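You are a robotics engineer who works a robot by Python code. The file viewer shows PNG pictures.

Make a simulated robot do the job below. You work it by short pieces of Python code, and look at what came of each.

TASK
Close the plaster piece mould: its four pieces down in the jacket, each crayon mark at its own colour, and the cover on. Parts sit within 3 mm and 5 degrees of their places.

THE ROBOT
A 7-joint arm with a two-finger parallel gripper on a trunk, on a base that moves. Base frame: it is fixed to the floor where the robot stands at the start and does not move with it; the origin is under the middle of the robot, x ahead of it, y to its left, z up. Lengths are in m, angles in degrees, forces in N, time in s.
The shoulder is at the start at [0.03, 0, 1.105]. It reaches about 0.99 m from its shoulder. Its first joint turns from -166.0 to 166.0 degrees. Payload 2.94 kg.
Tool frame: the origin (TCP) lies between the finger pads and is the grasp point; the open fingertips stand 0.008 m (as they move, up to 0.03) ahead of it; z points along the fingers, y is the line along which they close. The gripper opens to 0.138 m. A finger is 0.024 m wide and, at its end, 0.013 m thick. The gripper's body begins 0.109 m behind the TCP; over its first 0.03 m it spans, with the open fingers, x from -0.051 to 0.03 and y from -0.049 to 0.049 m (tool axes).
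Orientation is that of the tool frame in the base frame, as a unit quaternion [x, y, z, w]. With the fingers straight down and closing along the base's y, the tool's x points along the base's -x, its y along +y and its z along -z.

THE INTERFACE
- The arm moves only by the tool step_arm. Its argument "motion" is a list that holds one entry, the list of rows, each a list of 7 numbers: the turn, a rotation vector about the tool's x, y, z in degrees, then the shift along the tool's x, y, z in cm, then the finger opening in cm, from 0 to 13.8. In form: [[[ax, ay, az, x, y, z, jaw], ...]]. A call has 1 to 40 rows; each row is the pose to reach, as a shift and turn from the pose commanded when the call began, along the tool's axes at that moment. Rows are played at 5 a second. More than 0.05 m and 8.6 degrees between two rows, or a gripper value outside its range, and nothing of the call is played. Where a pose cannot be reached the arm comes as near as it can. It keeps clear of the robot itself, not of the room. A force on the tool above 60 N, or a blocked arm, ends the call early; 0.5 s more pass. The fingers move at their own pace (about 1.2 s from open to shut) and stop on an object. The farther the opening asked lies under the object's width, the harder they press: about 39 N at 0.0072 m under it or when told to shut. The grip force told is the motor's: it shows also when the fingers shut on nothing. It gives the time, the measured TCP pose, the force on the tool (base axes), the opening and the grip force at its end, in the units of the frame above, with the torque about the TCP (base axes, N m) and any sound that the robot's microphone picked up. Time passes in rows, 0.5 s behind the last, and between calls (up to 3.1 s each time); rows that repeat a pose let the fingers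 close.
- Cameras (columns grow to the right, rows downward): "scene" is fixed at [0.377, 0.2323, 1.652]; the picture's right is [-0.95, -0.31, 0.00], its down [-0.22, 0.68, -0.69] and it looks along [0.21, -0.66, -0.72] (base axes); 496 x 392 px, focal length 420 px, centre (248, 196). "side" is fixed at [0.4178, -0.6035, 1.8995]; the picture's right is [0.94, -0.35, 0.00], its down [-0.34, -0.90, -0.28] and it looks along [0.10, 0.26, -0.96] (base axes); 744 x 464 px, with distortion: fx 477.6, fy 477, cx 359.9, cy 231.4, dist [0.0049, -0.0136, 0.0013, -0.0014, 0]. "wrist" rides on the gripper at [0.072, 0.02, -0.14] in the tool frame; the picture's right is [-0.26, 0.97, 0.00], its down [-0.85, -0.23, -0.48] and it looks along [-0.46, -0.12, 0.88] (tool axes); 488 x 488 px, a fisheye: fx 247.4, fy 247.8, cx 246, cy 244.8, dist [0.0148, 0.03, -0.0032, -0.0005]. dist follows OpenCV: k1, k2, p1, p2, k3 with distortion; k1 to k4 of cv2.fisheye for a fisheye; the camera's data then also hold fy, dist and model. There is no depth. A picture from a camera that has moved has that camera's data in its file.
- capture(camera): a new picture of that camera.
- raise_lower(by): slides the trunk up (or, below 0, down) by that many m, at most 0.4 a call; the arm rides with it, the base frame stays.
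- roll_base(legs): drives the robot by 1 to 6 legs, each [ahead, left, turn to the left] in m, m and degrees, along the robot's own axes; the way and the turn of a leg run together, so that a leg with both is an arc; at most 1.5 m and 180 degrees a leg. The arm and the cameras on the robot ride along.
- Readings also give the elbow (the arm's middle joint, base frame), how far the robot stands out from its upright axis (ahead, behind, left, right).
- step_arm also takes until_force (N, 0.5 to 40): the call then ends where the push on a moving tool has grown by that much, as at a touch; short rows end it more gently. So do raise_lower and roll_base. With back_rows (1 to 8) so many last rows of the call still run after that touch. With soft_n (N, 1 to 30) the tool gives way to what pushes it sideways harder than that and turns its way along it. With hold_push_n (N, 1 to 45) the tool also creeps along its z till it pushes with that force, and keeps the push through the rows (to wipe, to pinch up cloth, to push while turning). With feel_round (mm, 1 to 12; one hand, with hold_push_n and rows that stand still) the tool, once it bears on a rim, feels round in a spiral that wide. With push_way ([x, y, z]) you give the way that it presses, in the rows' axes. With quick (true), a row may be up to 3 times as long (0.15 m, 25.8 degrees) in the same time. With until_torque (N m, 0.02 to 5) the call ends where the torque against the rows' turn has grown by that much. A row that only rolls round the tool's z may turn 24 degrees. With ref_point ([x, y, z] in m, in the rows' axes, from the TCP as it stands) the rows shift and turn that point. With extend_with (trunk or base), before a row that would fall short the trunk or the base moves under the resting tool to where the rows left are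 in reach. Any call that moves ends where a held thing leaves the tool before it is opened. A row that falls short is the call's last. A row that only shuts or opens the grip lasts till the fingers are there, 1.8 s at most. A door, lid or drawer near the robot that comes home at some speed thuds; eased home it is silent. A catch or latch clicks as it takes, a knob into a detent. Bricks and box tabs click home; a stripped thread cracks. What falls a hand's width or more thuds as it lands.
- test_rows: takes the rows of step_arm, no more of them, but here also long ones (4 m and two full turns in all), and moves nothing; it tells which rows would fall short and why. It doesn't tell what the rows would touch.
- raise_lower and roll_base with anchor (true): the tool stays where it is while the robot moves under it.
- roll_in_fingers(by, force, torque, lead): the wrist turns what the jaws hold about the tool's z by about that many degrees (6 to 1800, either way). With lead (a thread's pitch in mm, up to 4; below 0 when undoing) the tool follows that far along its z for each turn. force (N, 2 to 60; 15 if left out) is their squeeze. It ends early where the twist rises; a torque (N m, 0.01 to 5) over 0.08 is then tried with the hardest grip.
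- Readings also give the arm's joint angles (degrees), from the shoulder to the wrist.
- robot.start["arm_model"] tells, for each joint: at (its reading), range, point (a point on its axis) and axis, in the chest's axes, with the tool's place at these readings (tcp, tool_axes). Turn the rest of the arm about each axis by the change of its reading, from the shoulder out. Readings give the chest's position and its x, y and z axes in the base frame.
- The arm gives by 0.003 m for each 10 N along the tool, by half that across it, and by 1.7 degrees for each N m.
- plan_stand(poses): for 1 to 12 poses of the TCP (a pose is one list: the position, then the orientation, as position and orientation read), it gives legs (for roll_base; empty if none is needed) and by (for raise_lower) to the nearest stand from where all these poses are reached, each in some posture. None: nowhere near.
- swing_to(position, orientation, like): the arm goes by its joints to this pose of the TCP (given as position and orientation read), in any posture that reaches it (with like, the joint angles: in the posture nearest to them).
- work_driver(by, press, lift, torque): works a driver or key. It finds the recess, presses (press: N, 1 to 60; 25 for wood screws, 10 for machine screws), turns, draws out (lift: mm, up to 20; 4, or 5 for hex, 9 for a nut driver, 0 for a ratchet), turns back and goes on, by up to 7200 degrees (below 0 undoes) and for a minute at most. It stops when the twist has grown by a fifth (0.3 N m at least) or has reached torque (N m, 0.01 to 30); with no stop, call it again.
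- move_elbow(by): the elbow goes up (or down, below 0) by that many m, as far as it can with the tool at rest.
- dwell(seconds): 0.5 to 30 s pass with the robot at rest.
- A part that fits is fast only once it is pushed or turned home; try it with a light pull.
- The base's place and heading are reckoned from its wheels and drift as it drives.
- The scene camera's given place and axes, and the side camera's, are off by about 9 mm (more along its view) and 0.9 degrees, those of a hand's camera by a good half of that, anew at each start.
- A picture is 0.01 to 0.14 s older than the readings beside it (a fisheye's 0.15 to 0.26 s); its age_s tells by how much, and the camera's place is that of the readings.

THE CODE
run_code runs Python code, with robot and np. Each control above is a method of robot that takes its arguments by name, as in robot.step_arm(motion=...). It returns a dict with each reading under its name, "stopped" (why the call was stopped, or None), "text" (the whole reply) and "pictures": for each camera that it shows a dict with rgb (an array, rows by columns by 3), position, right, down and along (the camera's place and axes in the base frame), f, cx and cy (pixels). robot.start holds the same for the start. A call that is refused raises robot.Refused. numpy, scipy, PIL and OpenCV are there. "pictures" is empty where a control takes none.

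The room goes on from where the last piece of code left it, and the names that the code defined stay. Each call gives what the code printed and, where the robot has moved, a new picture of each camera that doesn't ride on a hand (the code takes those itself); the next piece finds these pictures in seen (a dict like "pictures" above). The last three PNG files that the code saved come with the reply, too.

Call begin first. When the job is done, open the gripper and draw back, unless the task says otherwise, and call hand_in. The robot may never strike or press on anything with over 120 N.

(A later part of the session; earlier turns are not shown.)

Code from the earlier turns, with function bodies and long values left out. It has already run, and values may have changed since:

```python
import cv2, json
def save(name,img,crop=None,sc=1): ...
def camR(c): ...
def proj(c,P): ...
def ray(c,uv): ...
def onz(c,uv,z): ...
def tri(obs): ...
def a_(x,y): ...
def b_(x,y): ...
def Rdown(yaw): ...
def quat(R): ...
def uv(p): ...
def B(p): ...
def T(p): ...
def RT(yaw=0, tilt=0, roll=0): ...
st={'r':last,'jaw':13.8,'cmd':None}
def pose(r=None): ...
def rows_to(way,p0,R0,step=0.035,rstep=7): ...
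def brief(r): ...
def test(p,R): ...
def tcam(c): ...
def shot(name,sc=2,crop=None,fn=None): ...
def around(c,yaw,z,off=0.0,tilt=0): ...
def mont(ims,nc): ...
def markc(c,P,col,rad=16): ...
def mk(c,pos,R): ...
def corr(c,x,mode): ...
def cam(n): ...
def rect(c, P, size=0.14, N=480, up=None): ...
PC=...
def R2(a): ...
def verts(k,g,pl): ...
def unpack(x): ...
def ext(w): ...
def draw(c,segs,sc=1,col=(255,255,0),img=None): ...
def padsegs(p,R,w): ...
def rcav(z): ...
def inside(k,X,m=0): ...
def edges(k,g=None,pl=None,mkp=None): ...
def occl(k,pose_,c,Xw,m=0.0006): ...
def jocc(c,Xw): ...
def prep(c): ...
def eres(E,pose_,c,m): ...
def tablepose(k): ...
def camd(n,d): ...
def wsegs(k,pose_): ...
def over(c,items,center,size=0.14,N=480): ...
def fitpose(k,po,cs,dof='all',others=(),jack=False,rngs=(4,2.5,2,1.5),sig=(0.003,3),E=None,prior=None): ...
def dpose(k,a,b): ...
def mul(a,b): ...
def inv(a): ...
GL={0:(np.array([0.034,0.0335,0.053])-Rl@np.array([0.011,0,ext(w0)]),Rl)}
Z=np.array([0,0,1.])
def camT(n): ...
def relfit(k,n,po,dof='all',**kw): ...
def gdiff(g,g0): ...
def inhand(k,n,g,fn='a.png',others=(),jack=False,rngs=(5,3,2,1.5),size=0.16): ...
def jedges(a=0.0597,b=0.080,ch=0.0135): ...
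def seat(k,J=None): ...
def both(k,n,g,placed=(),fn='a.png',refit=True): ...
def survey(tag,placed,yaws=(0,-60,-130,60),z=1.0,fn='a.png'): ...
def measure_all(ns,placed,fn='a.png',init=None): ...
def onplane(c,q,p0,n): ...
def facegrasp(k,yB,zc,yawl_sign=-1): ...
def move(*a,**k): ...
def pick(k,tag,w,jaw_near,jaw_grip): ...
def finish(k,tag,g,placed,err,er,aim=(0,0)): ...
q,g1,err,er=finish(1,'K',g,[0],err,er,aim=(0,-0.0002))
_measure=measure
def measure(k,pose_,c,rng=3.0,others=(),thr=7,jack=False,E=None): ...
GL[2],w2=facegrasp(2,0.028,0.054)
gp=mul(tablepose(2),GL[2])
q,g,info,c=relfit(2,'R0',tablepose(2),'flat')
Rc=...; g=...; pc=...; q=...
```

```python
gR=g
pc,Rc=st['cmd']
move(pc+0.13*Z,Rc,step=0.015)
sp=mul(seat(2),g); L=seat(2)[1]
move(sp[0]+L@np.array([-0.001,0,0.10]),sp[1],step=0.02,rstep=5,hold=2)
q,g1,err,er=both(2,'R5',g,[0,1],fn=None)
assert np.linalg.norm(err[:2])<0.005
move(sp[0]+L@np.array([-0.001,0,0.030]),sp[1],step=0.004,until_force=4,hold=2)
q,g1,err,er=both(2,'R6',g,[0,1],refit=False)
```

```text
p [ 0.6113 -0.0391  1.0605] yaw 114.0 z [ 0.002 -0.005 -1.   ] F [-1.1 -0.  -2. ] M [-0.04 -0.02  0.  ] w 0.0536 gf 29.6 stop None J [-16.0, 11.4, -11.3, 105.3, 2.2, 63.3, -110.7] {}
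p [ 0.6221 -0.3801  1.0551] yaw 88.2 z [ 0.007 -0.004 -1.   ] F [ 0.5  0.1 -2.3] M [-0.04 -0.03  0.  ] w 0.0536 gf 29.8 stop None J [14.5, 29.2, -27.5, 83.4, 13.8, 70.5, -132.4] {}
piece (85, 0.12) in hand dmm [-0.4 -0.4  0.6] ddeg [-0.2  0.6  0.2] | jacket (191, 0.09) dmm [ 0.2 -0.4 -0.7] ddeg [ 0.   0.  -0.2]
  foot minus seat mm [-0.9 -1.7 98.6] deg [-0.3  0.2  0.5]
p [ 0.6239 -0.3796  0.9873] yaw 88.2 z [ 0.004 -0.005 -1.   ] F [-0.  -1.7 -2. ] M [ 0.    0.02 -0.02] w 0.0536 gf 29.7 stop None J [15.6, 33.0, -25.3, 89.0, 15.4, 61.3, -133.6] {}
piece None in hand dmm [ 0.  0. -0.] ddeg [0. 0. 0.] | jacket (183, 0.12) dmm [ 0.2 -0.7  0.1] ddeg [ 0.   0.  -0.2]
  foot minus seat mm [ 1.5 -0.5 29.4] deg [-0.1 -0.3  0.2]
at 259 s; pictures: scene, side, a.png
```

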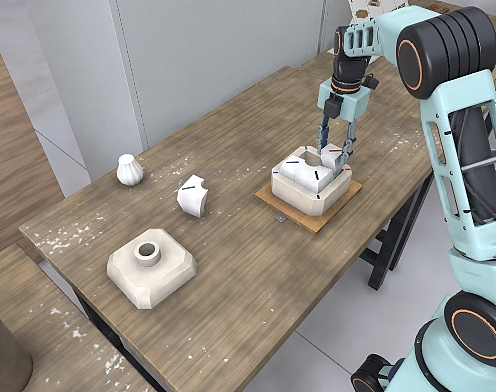

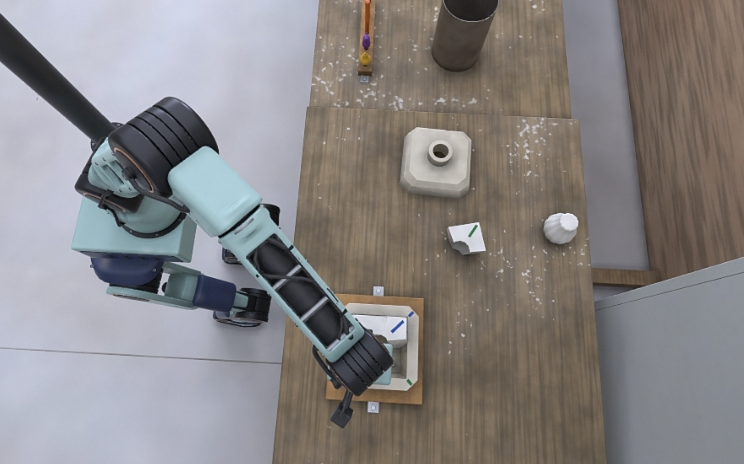

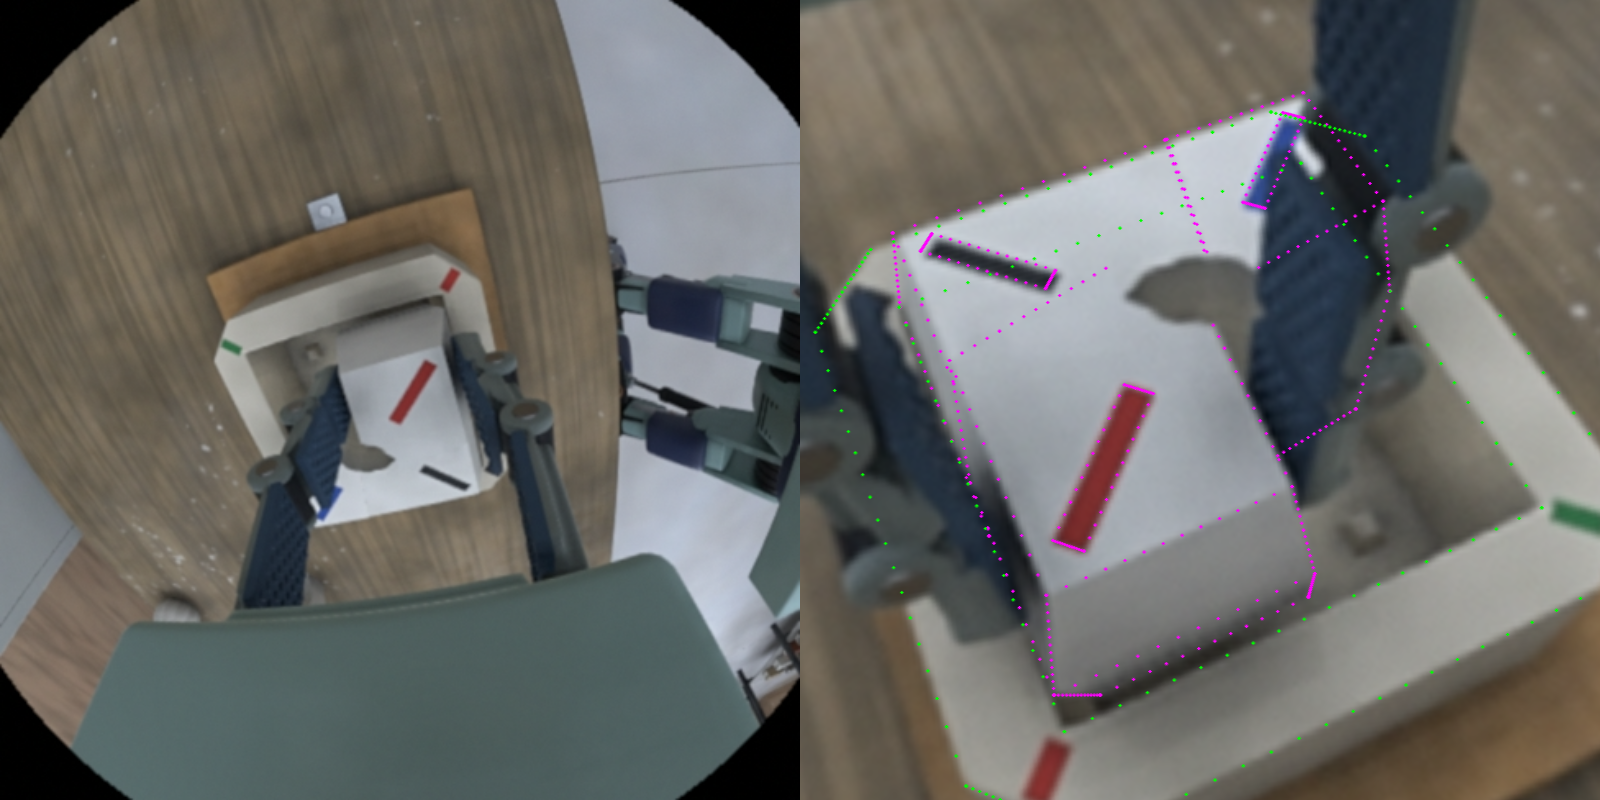

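```python
def finish(k,tag,g,placed,err,er,aim=(0,0),F=5):
    aim=np.array(aim,float)
    pc,Rc=st['cmd']; d=np.r_[(aim-err[:2])*0.8,0.010-err[2]]
    move(pc+d,R2(-er[2]*0.7)@Rc,step=0.002,until_force=4,hold=2)
    q,g1,err,er=both(k,tag+'7',g,placed,refit=False)
    if st['cmd'] is None: return q,g1,err,er
    pc,Rc=st['cmd']; d=np.r_[(aim-err[:2])*0.6,-0.003]
    move(pc+d,Rc,step=0.001,until_force=4)
    if st['cmd'] is not None:
        pc,Rc=st['cmd']; move(pc-0.012*Z,Rc,step=0.0007,until_force=F)
    return both(k,tag+'8',g,placed,refit=False)
q,g1,err,er=finish(2,'R',g,[0,1],err,er,aim=(0.0002,0.0))
```

```text
p [ 0.6242 -0.3801  0.9674] yaw 88.2 z [ 0.004 -0.005 -1.   ] F [-0.3  0.3 -1.7] M [ 0.02  0.04 -0.03] w 0.0536 gf 29.6 stop None J [16.1, 34.3, -24.6, 90.3, 15.9, 58.6, -134.1] {}
piece None in hand dmm [ 0.  0. -0.] ddeg [0. 0. 0.] | jacket (153, 0.08) dmm [ 1.2 -0.3  0.3] ddeg [0. 0. 0.]
  foot minus seat mm [ 0.6 -1.3  9.3] deg [-0.1 -0.3  0. ]
p [ 0.6231 -0.3786  0.9647] yaw 88.2 z [ 0.004 -0.005 -1.   ] F [-0.5 -0.  -1.8] M [ 0.01  0.01 -0.04] w 0.0536 gf 29.7 stop None J [16.1, 34.2, -24.5, 90.8, 16.0, 58.2, -134.1] {}
p [ 0.6242 -0.3786  0.9563] yaw 88.2 z [ 0.004 -0.005 -1.   ] F [0.1 0.3 0.8] M [0.04 0.02 0.  ] w 0.0536 gf 29.1 stop stopped in row 17: the force on the tool changed by as much as was asked; the commanded pose now lies on the row's line, as far along as the tool got J [16.3, 35.0, -24.1, 91.0, 16.2, 57.2, -134.1] {}
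   !!  ['time: 266.2', 'position: [0.4198, -0.5973, 0.9563]'] err [ 0.0017 -0.001   0.003 ]
piece None in hand dmm [ 0.  0. -0.] ddeg [0. 0. 0.] | jacket (164, 0.14) dmm [ 1.2 -0.1 -0.6] ddeg [0.  0.  0.1]
  foot minus seat mm [ 0.6  0.1 -0.8] deg [-0.1 -0.3 -0. ]
at 266 s; pictures: scene, side, a.png
```

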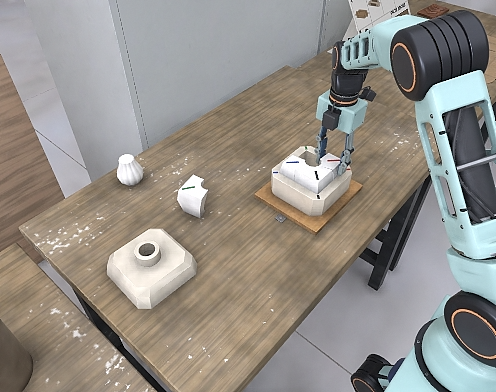

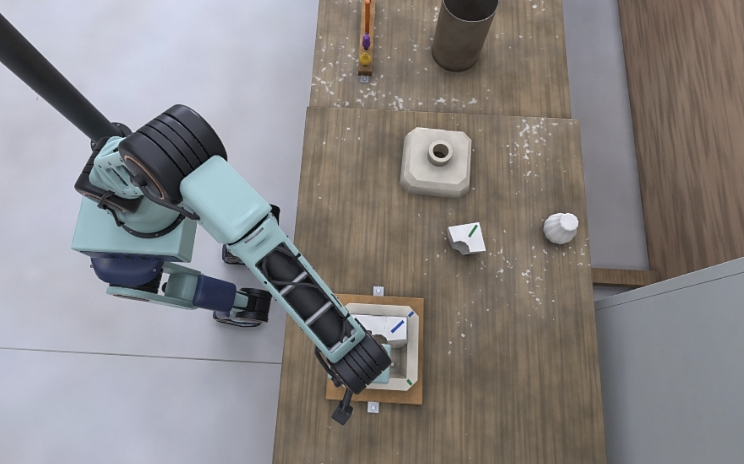

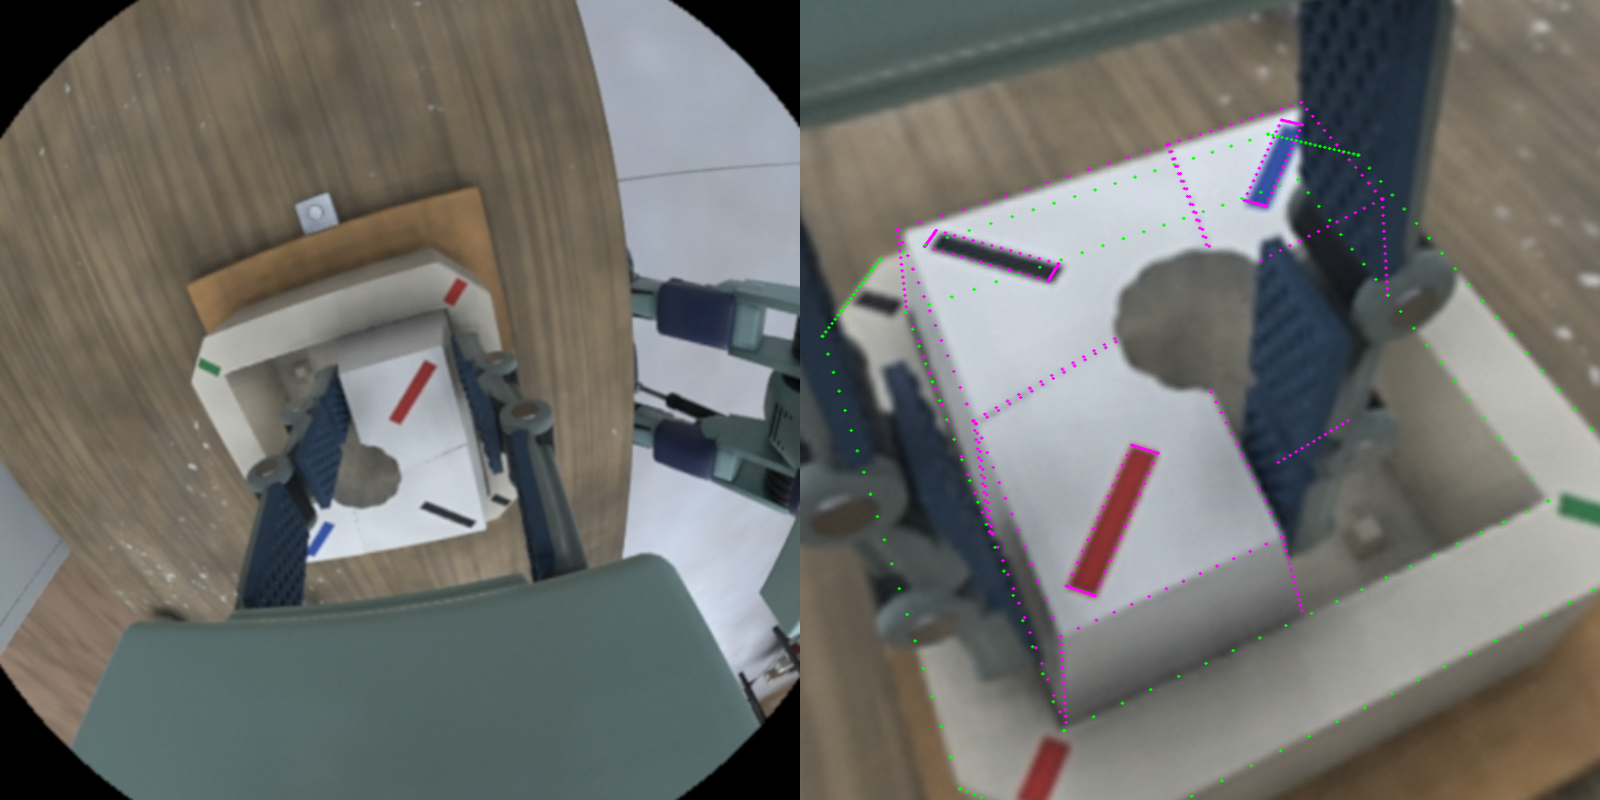

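```python
move(jaw=6.7,hold=3,usecmd=False)
pc,Rc=st['cmd']
move(pc+0.05*Z,Rc,step=0.01)
ns,res=survey('SC',[0,1,2],yaws=(90,20,-60,-140))
move([0.655,-0.30,1.02],RT(-50))
```

```text
p [ 0.6242 -0.3786  0.9563] yaw 88.2 z [ 0.004 -0.005 -1.   ] F [ 0.6 -0.1  0.5] M [ 0.02 -0.    0.03] w 0.0676 gf 0.0 stop None J [16.3, 35.0, -24.1, 91.0, 16.2, 57.2, -134.1] {}
p [ 0.6232 -0.3794  1.0089] yaw 88.2 z [ 0.007 -0.004 -1.   ] F [ 0.1 -0.6  0.1] M [ 0.02 -0.01 -0.03] w 0.0676 gf 0.4 stop None J [16.1, 31.3, -24.7, 87.8, 14.0, 63.7, -132.6] {}
blue (235, 0.3) dmm [-2.1  1.8  0.8] ddeg [3.2 2.9 0.9]  local [-2.2  1.8  0.8]
black (228, 0.24) dmm [ 0.2 -0.2 -0.2] ddeg [ 1.2  1.4 -0. ]  local [-0.2 -0.2 -0.2]
red (279, 0.22) dmm [ 0.2  0.1 -0.1] ddeg [-0.4  0.7 -0. ]  local [-0.2 -0.1 -0.1]
p [ 0.6534 -0.3002  1.0226] yaw -50.1 z [ 0.  0. -1.] F [-0.  -0.4  0.7] M [-0.02  0.01  0.01] w 0.1101 gf 0.0 stop None J [-13.0, 38.0, -55.8, 89.4, 32.7, 70.2, 1.1] {}
at 281 s; pictures: scene, side, a.png, b.png
```

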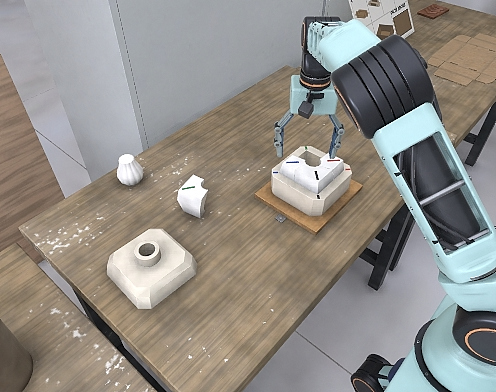

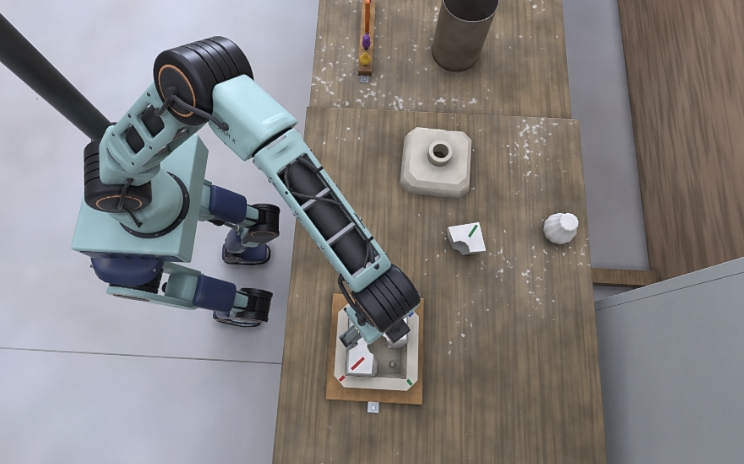

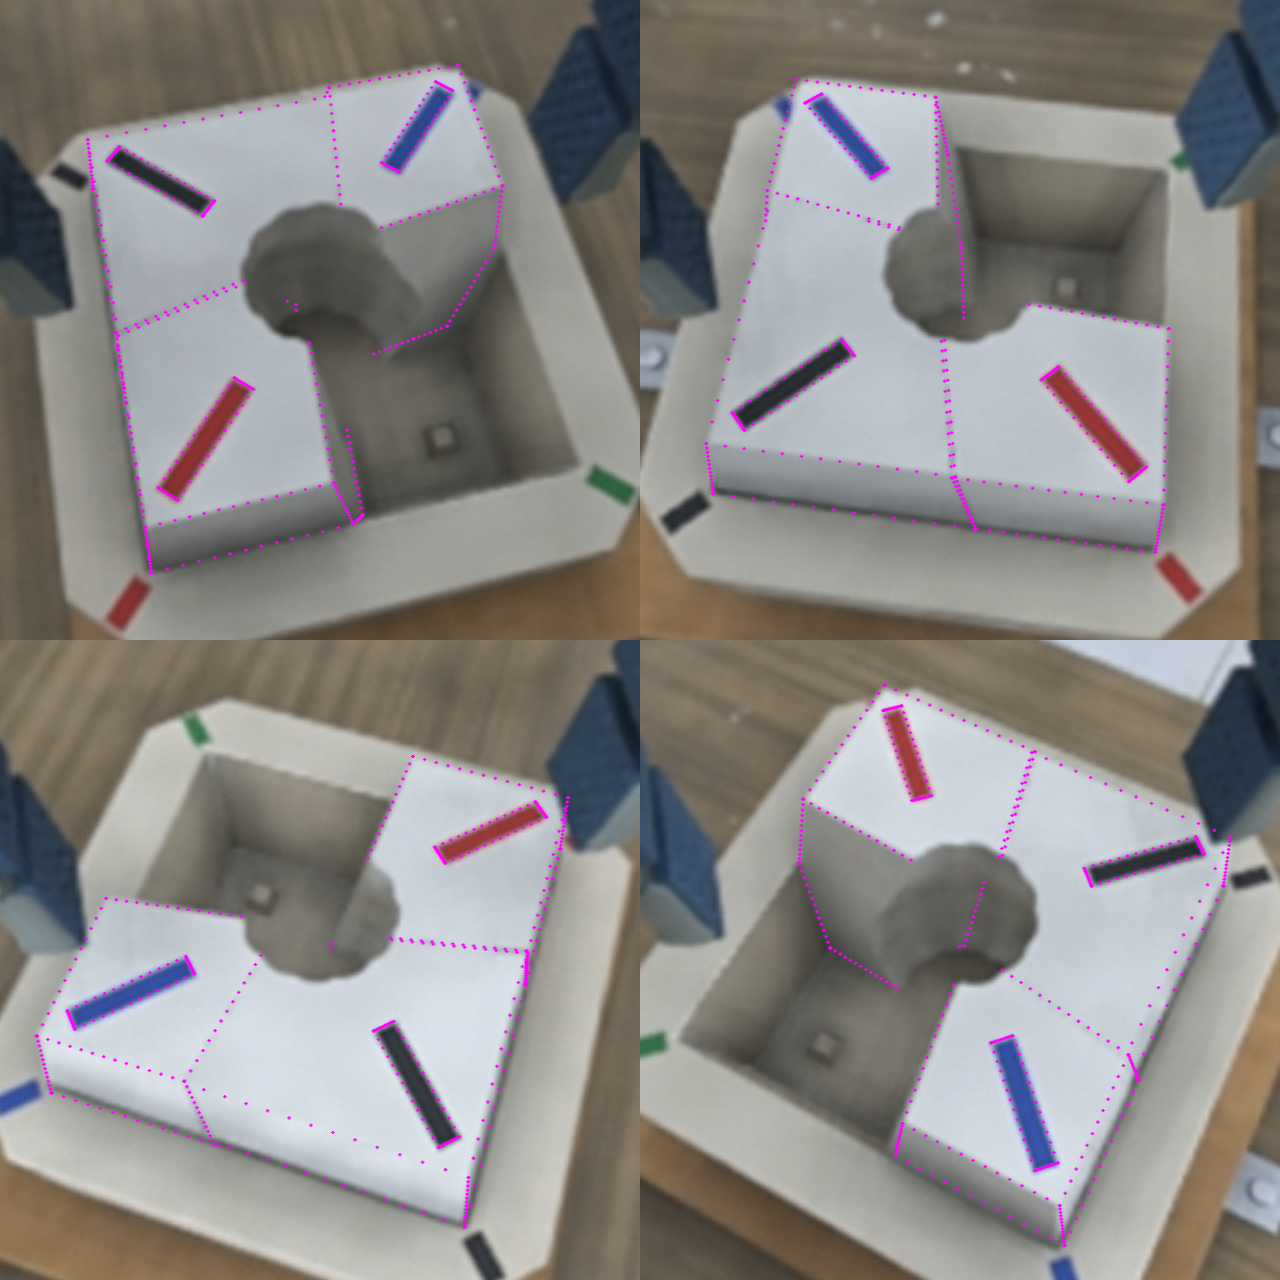

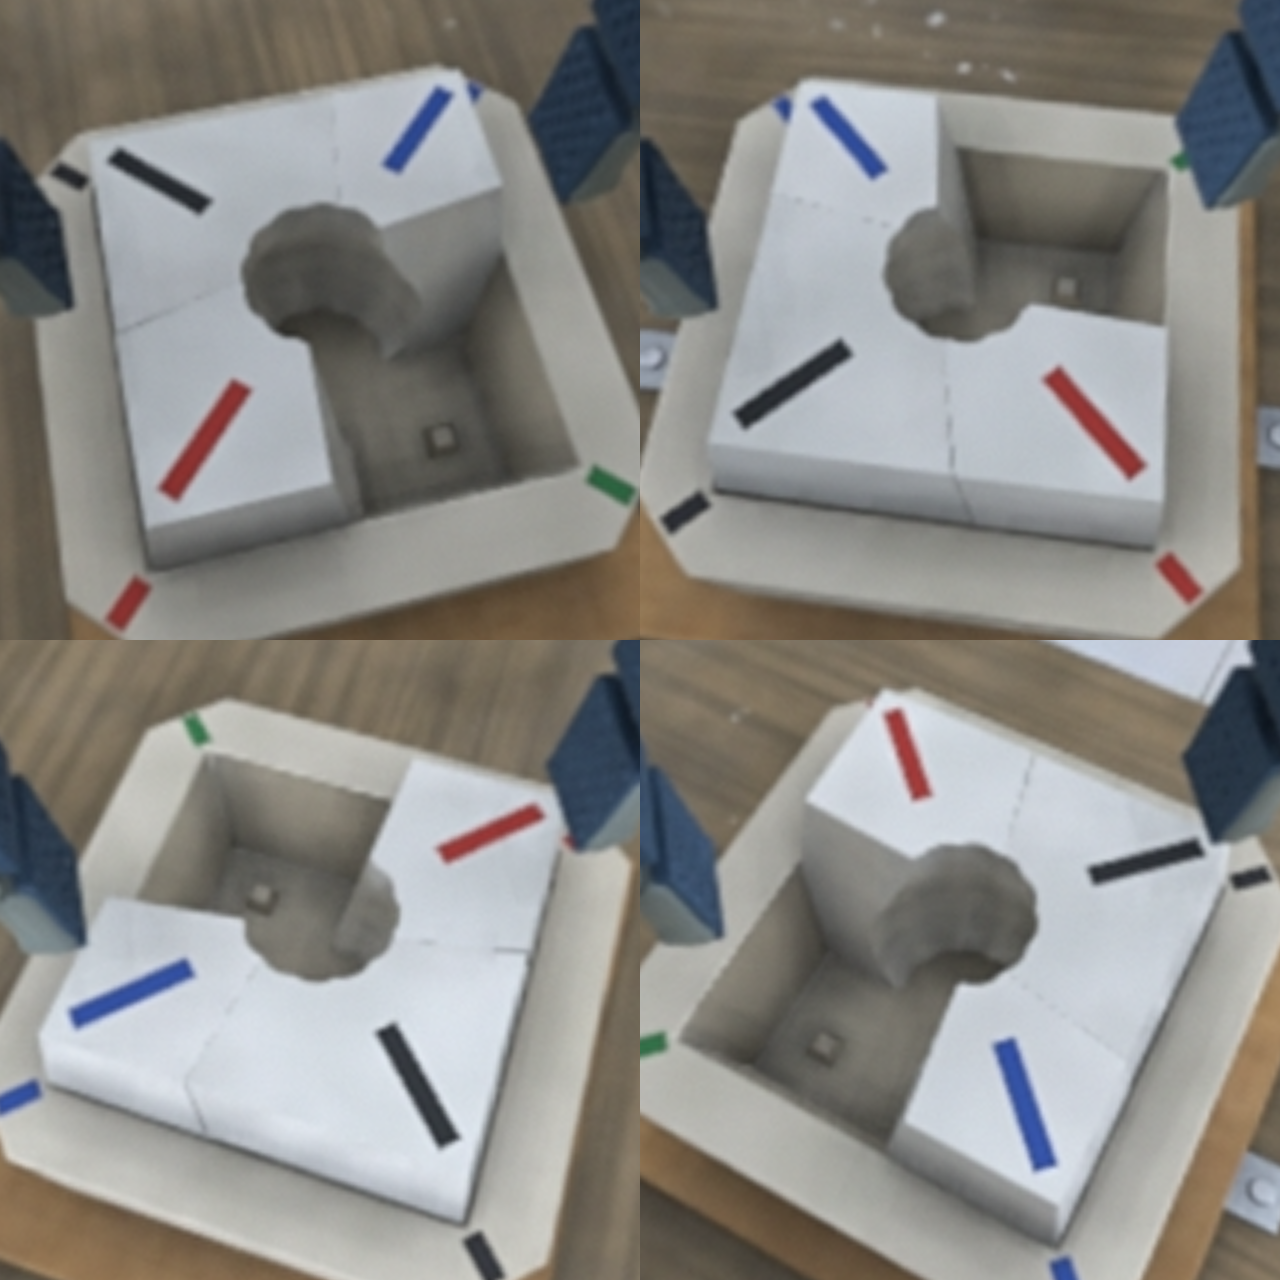

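```python
th=np.radians(13.3); dg=np.array([1,1,0])/2**.5
yt=dg*np.cos(th)+Z*np.sin(th); zt=dg*np.sin(th)-Z*np.cos(th)
Rl=RT(-45,0,-13.3); print(Rl[:,1],yt,Rl[:,2],zt)
w3=0.0607
GL[3]=(yt*0.063+zt*(-0.0437-ext(w3)),Rl)
gp=mul(tablepose(3),GL[3]); sp=mul(seat(3),GL[3]); print(gp[0],sp[0])
ax=gp[1][:,2]
print(test(gp[0]-0.1*ax,gp[1]),test(*gp),test(gp[0]+0.13*Z,gp[1]),test(*sp),test(sp[0]+0.1*Z,sp[1]))
move(gp[0]-0.10*ax,gp[1],jaw=7.9)
move(gp[0]-0.045*ax,gp[1],hold=2)
shot('G0')
q,g,info,c=relfit(3,'G0',tablepose(3),'flat'); print(info,dpose(3,q,tablepose(3)),gdiff(g,GL[3]), Rl.T@(g[0]-GL[3][0]))
save('a.png',np.hstack([cv2.resize(c['rgb'],(720,720)),over(c,[(3,q)],PC['green'],0.16,720)]))
```

```text
[0.6881 0.6881 0.23  ] [0.6881 0.6881 0.23  ] [ 0.1627  0.1627 -0.9732] [ 0.1627  0.1627 -0.9732]
[ 0.8456 -0.0994  0.9246] [ 0.6859 -0.3729  0.9608]
every row is in reach every row is in reach every row is in reach every row is in reach every row is in reach
p [ 0.8305 -0.1176  1.0235] yaw -33.2 z [ 0.123  0.189 -0.974] F [-0.   0.5 -0.1] M [0.01 0.   0.  ] w 0.0791 gf 0.1 stop None J [-12.0, 50.2, -41.3, 60.0, 44.1, 77.9, 6.5] {}
p [ 0.8385 -0.1104  0.9698] yaw -33.2 z [ 0.126  0.193 -0.973] F [ 0.   0.4 -0.1] M [ 0.    0.   -0.02] w 0.0791 gf 0.0 stop None J [-12.1, 53.5, -38.9, 62.5, 45.5, 72.1, 5.2] {}
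(93, 0.2) dmm [ 1.4 -1.4  0. ] ddeg [0.  0.  0.1] tool in piece frame: dmm [-10.3  -7.5  45.2] ddeg [ 0.   0.  -0.2] [ 0.0019 -0.0019 -0.0469]
at 284 s; pictures: scene, side, a.png
```

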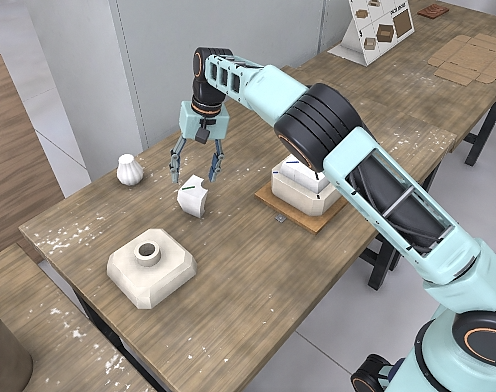

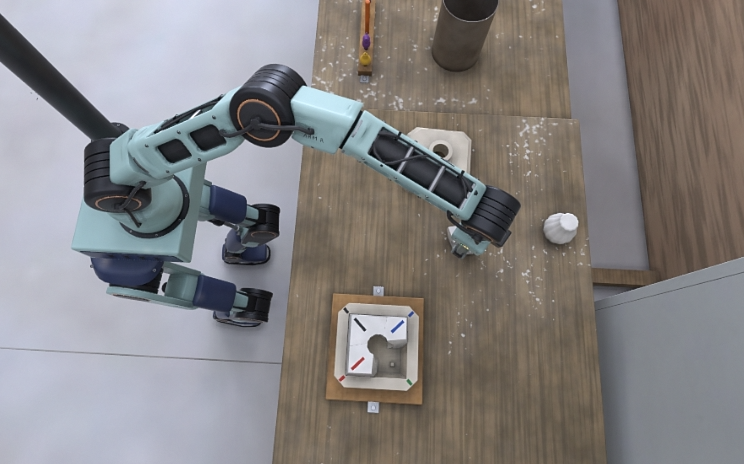

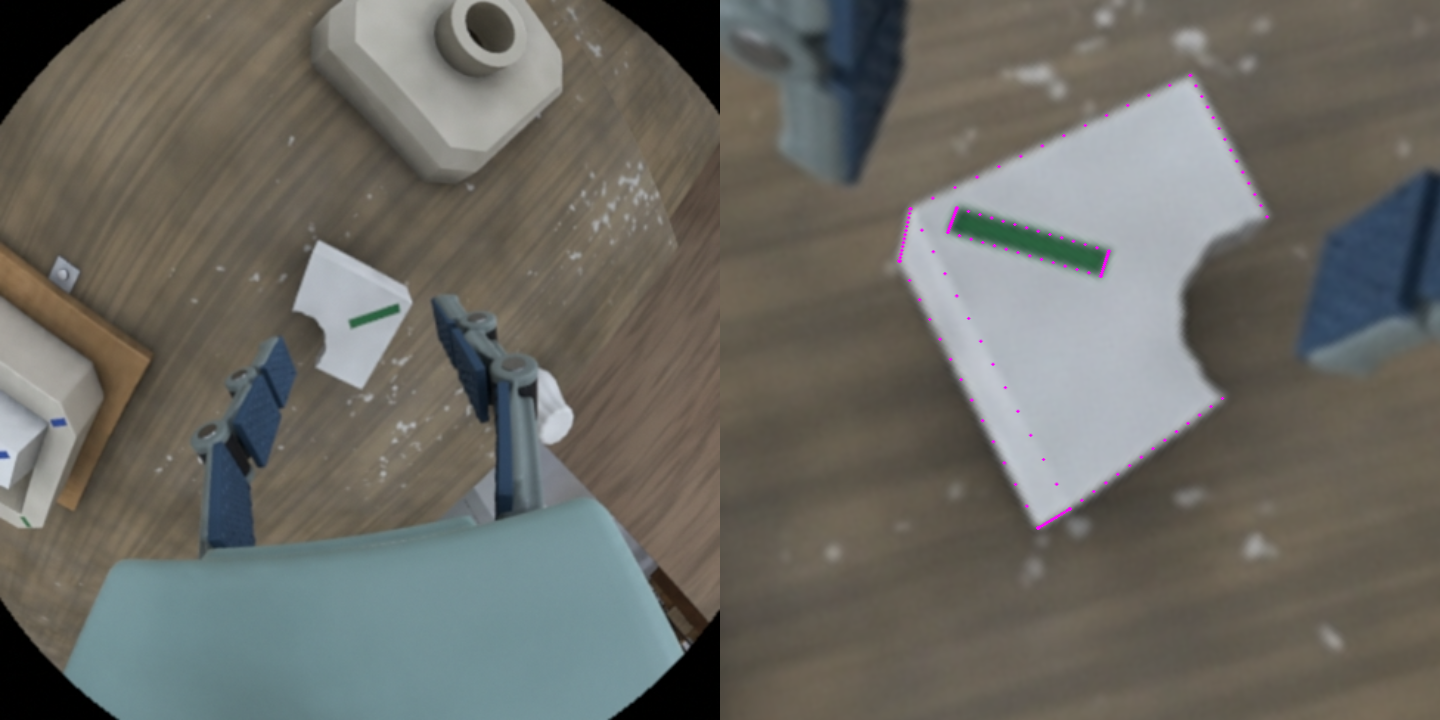

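```python
pc,Rc=st['cmd']
move(pc+q[1]@(GL[3][0]-g[0])*np.array([1,1,0.98]),Rc,step=0.003,until_force=4,hold=2)
assert st['cmd'] is not None
move(jaw=7.1,hold=2)
shot('G1')
q,g,info,c=relfit(3,'G1',q,'flat'); print(info,dpose(3,q,tablepose(3)),gdiff(g,GL[3]), Rl.T@(g[0]-GL[3][0]))
d=GL[3][0]-g[0]; d[2]*=0.5
pc,Rc=st['cmd']; move(pc+q[1]@d,Rc,hold=2)
shot('G2')
q,g,info,c=relfit(3,'G2',q,'flat'); print(info,dpose(3,q,tablepose(3)),gdiff(g,GL[3]), Rl.T@(g[0]-GL[3][0]))
save('a.png',np.hstack([cv2.resize(c['rgb'],(720,720)),over(c,[(3,q)],PC['green']+[0,0,0.015],0.16,720)]))
```

```text
p [ 0.8481 -0.0985  0.926 ] yaw -33.2 z [ 0.126  0.193 -0.973] F [-0.1 -0.   0.4] M [-0.02  0.01  0.04] w 0.0791 gf 0.0 stop None J [-12.9, 57.7, -38.6, 62.4, 48.2, 68.6, 4.5] {}
p [ 0.8481 -0.0985  0.9259] yaw -33.2 z [ 0.126  0.193 -0.973] F [-0.5 -0.   0.2] M [-0.03  0.02  0.03] w 0.0711 gf 0.2 stop None J [-12.9, 57.7, -38.6, 62.4, 48.2, 68.6, 4.5] {}
(98, 0.31) dmm [ 2.7 -1.2  0. ] ddeg [0.  0.  0.3] tool in piece frame: dmm [0.3 2.1 1.3] ddeg [ 0.   0.  -0.4] [ 0.0013  0.002  -0.0009]
p [ 0.8486 -0.1015  0.925 ] yaw -33.2 z [ 0.126  0.193 -0.973] F [-0.7  0.3 -0.2] M [-0.01 -0.01  0.02] w 0.0711 gf 0.0 stop None J [-12.6, 57.9, -38.6, 62.1, 48.2, 68.8, 4.4] {}
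(97, 0.15) dmm [ 2.2 -1.6  0. ] ddeg [0. 0. 0.] tool in piece frame: dmm [ 0.7 -0.6  0.4] ddeg [ 0.   0.  -0.1] [-0.0009  0.0002 -0.0004]
at 290 s; pictures: scene, side, a.png
```

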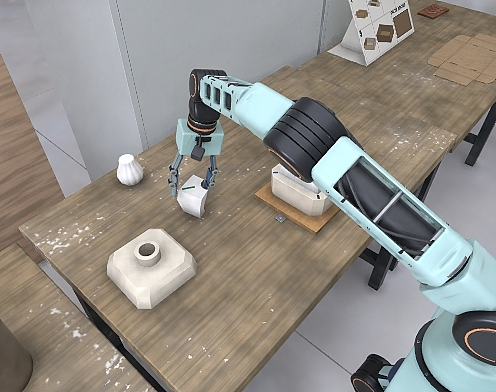

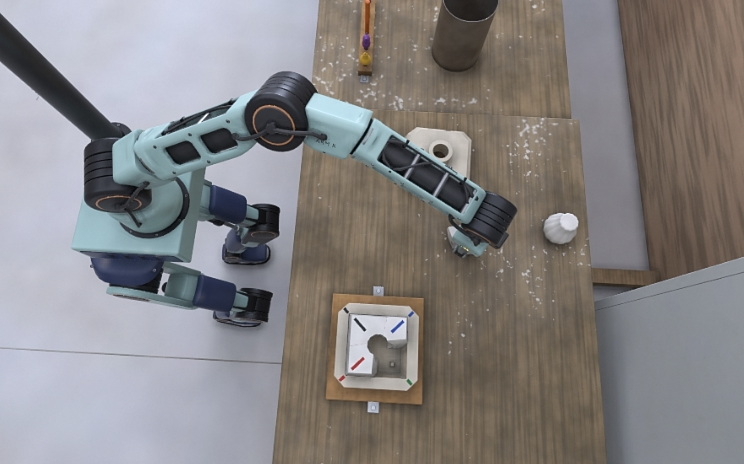

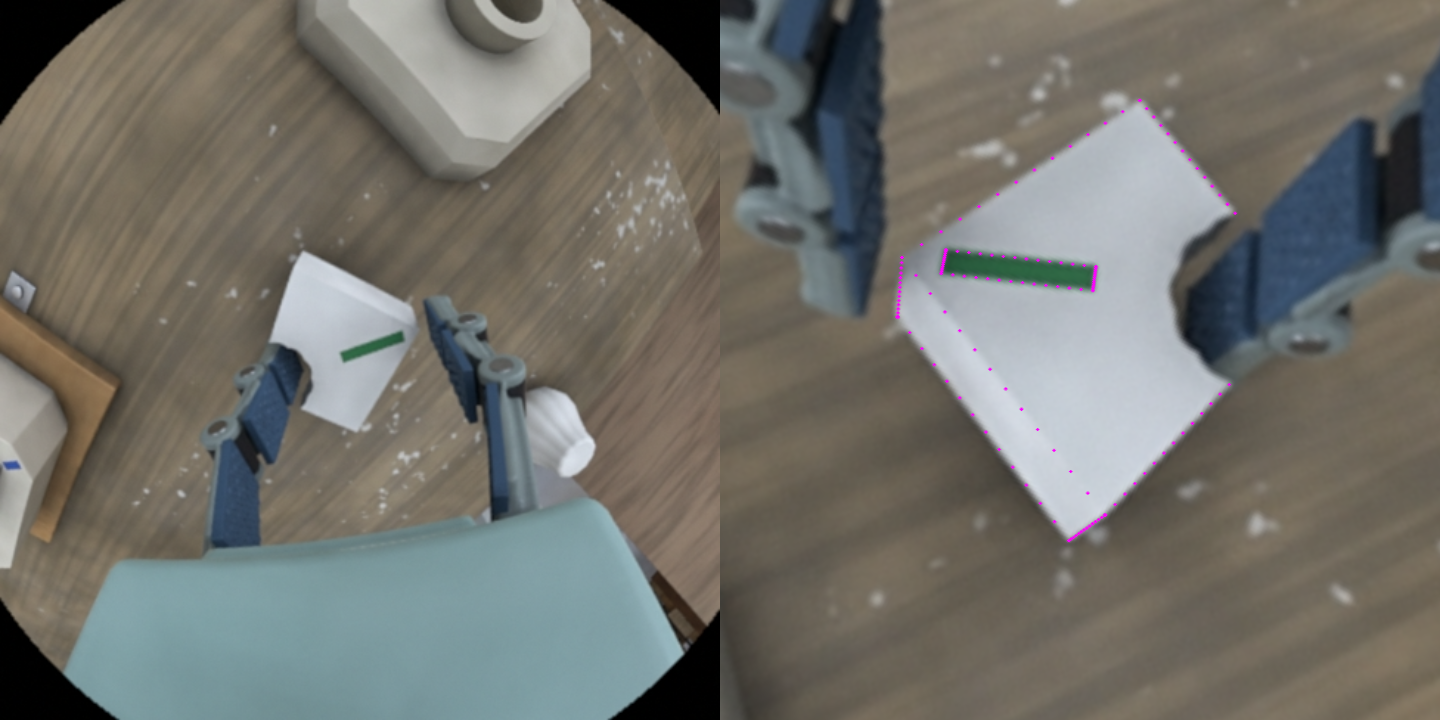

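```python
move(jaw=6.5); move(jaw=5.4,hold=3)
q,g=inhand(3,'G3',g,fn='b.png'); print(gdiff(g,GL[3]))
if st['r']['gripper_force']>15:
    pc,Rc=st['cmd']; move(pc+0.008*Z,Rc,step=0.002,hold=3)
    q,g=inhand(3,'G4',g); print(gdiff(g,GL[3]))
```

```text
p [ 0.8486 -0.1015  0.9249] yaw -33.2 z [ 0.126  0.193 -0.973] F [-0.   0.1  0.1] M [-0.01 -0.01 -0.03] w 0.0651 gf 0.2 stop None J [-12.6, 57.9, -38.6, 62.1, 48.2, 68.8, 4.4] {}
p [ 0.8484 -0.1014  0.9248] yaw -33.1 z [ 0.13   0.199 -0.971] F [1.  0.2 0.1] M [ 0.08 -0.11  0.  ] w 0.0601 gf 29.6 stop None J [-12.5, 57.6, -38.4, 62.6, 48.5, 68.4, 4.0] {}
(87, 0.06) moved in hand: dmm [ 0.1 -0.8  0.9] ddeg [-0.4  0.5  1. ] piece z axis [0.005 0.002 1.   ] bottom z 0.8413
tool in piece frame: dmm [ 0.3 -0.1 -0.4] ddeg [ 0.3 -0.6 -1.1]
p [ 0.8481 -0.1009  0.9319] yaw -33.2 z [ 0.126  0.195 -0.973] F [ 0.6  0.1 -1.4] M [-0.02 -0.01  0.01] w 0.0601 gf 28.6 stop None J [-12.5, 57.2, -38.6, 62.2, 47.9, 69.2, 4.5] {}
(87, 0.04) moved in hand: dmm [ 0.  -0.   0.1] ddeg [-0. -0. -0.] piece z axis [0.009 0.006 1.   ] bottom z 0.8487
tool in piece frame: dmm [ 0.3 -0.1 -0.5] ddeg [ 0.4 -0.6 -1.1]
at 294 s; pictures: scene, side, b.png, a.png
```

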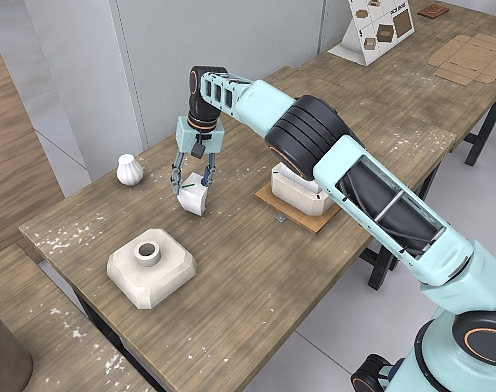

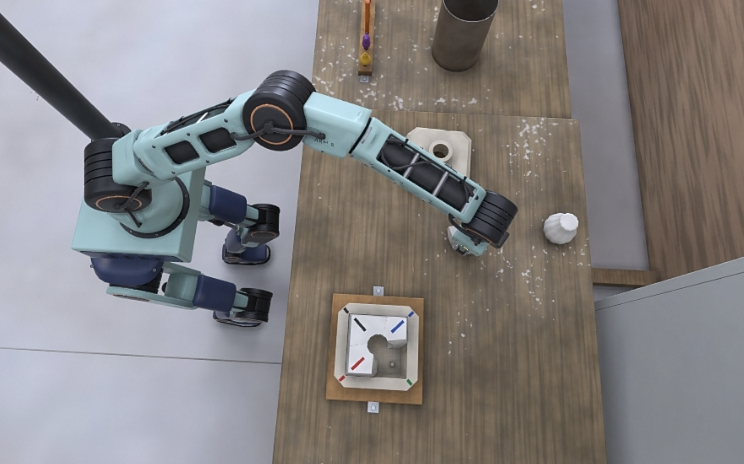

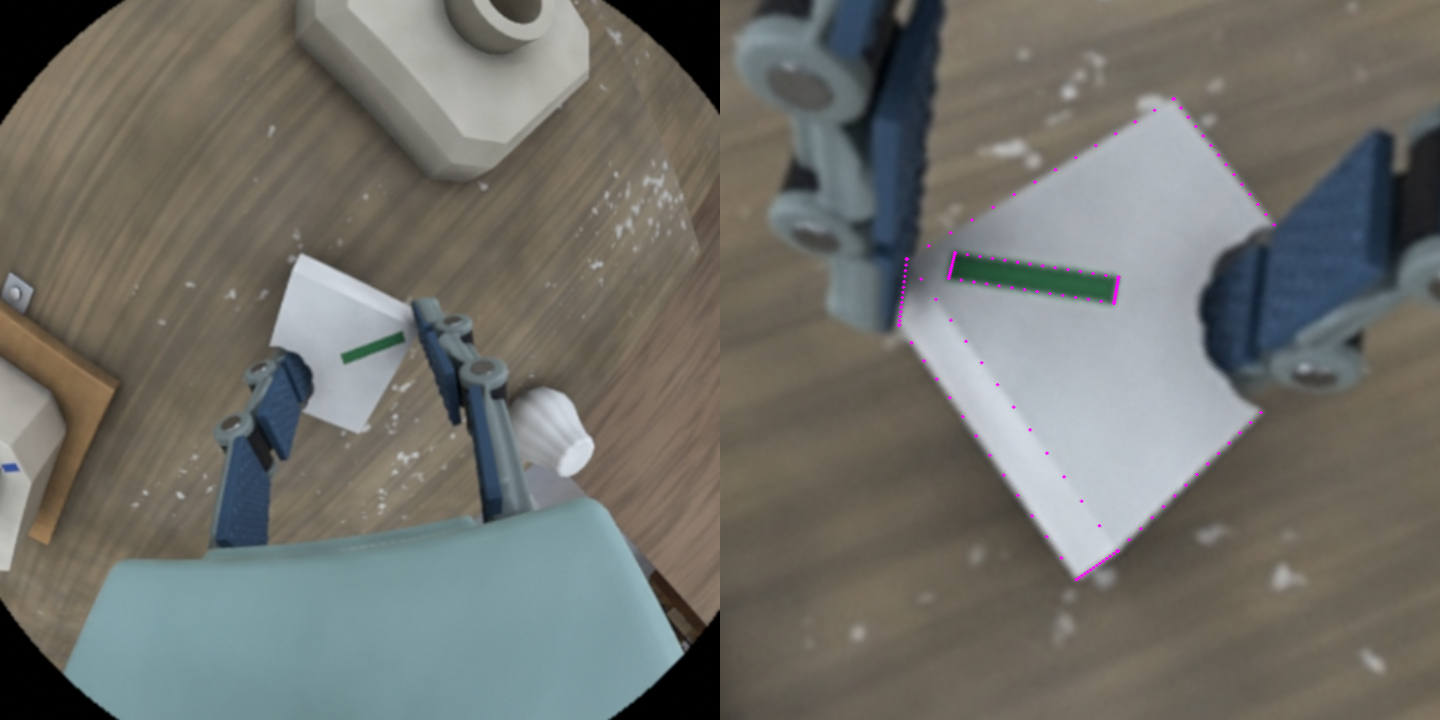

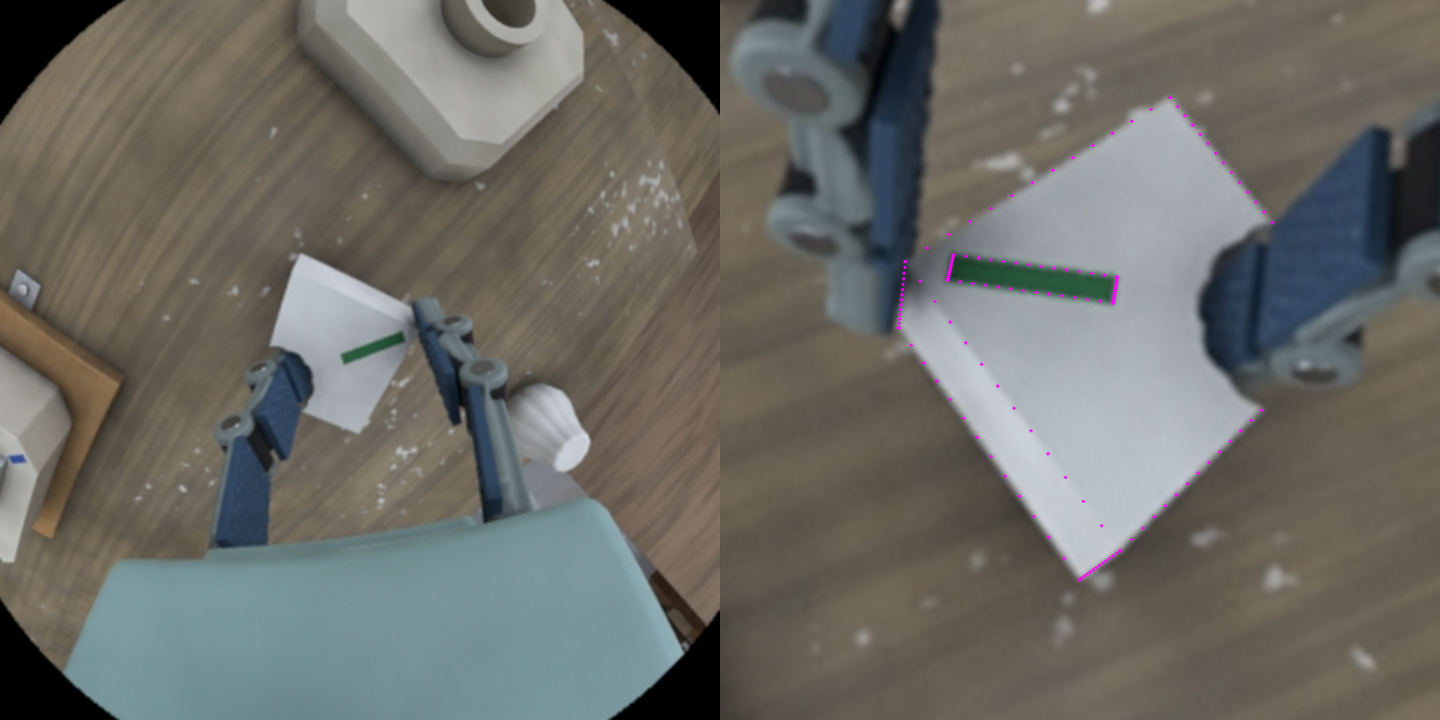

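```python
gG=g
pc,Rc=st['cmd']
move(pc+0.128*Z,Rc,step=0.012)
sp=mul(seat(3),g)
move(sp[0]+0.10*Z,sp[1],step=0.015,rstep=4,hold=2)
q,g1,err,er=both(3,'G5',g,[0,1,2],fn='b.png')
assert np.linalg.norm(err[:2])<0.005
move(sp[0]+0.030*Z-np.r_[err[:2]*0.5,0],sp[1],step=0.004,until_force=4,hold=2)
q,g1,err,er=both(3,'G6',g,[0,1,2],refit=False)
```

```text
p [ 0.8484 -0.1008  1.0593] yaw -33.2 z [ 0.126  0.195 -0.973] F [-0.3 -0.7 -2.3] M [-0.    0.01 -0.02] w 0.0601 gf 29.3 stop None J [-11.0, 51.9, -42.0, 50.3, 44.9, 84.0, 11.5] {}
p [ 0.6846 -0.3746  1.0611] yaw -136.7 z [ 0.161 -0.182 -0.97 ] F [ 0.3  0.3 -2.4] M [-0.02  0.   -0.03] w 0.0601 gf 28.8 stop None J [-16.4, 44.6, -71.9, 86.5, 45.4, 66.2, 77.4] {}
piece (76, 0.04) in hand dmm [-0.   0.1  0.1] ddeg [0.2 0.2 0. ] | jacket (210, 0.2) dmm [ 0.8 -0.4  0.3] ddeg [ 0.   0.  -0.4]
  foot minus seat mm [ -2.4  -0.8 100.5] deg [-0.   0.4  0.1]
p [ 0.6859 -0.374   0.9915] yaw -136.6 z [ 0.162 -0.18  -0.97 ] F [-0.   0.3 -2. ] M [ 0.02 -0.05  0.  ] w 0.0601 gf 28.5 stop None J [-15.6, 48.4, -67.5, 92.2, 50.3, 58.2, 73.9] {}
piece None in hand dmm [-0. -0.  0.] ddeg [0. 0. 0.] | jacket (170, 0.18) dmm [ 0.6 -1.6  0.5] ddeg [0.  0.  0.1]
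  foot minus seat mm [-0.7  0.5 30.7] deg [-0.2  0.1 -0.2]
at 306 s; pictures: scene, side, b.png, a.png
```

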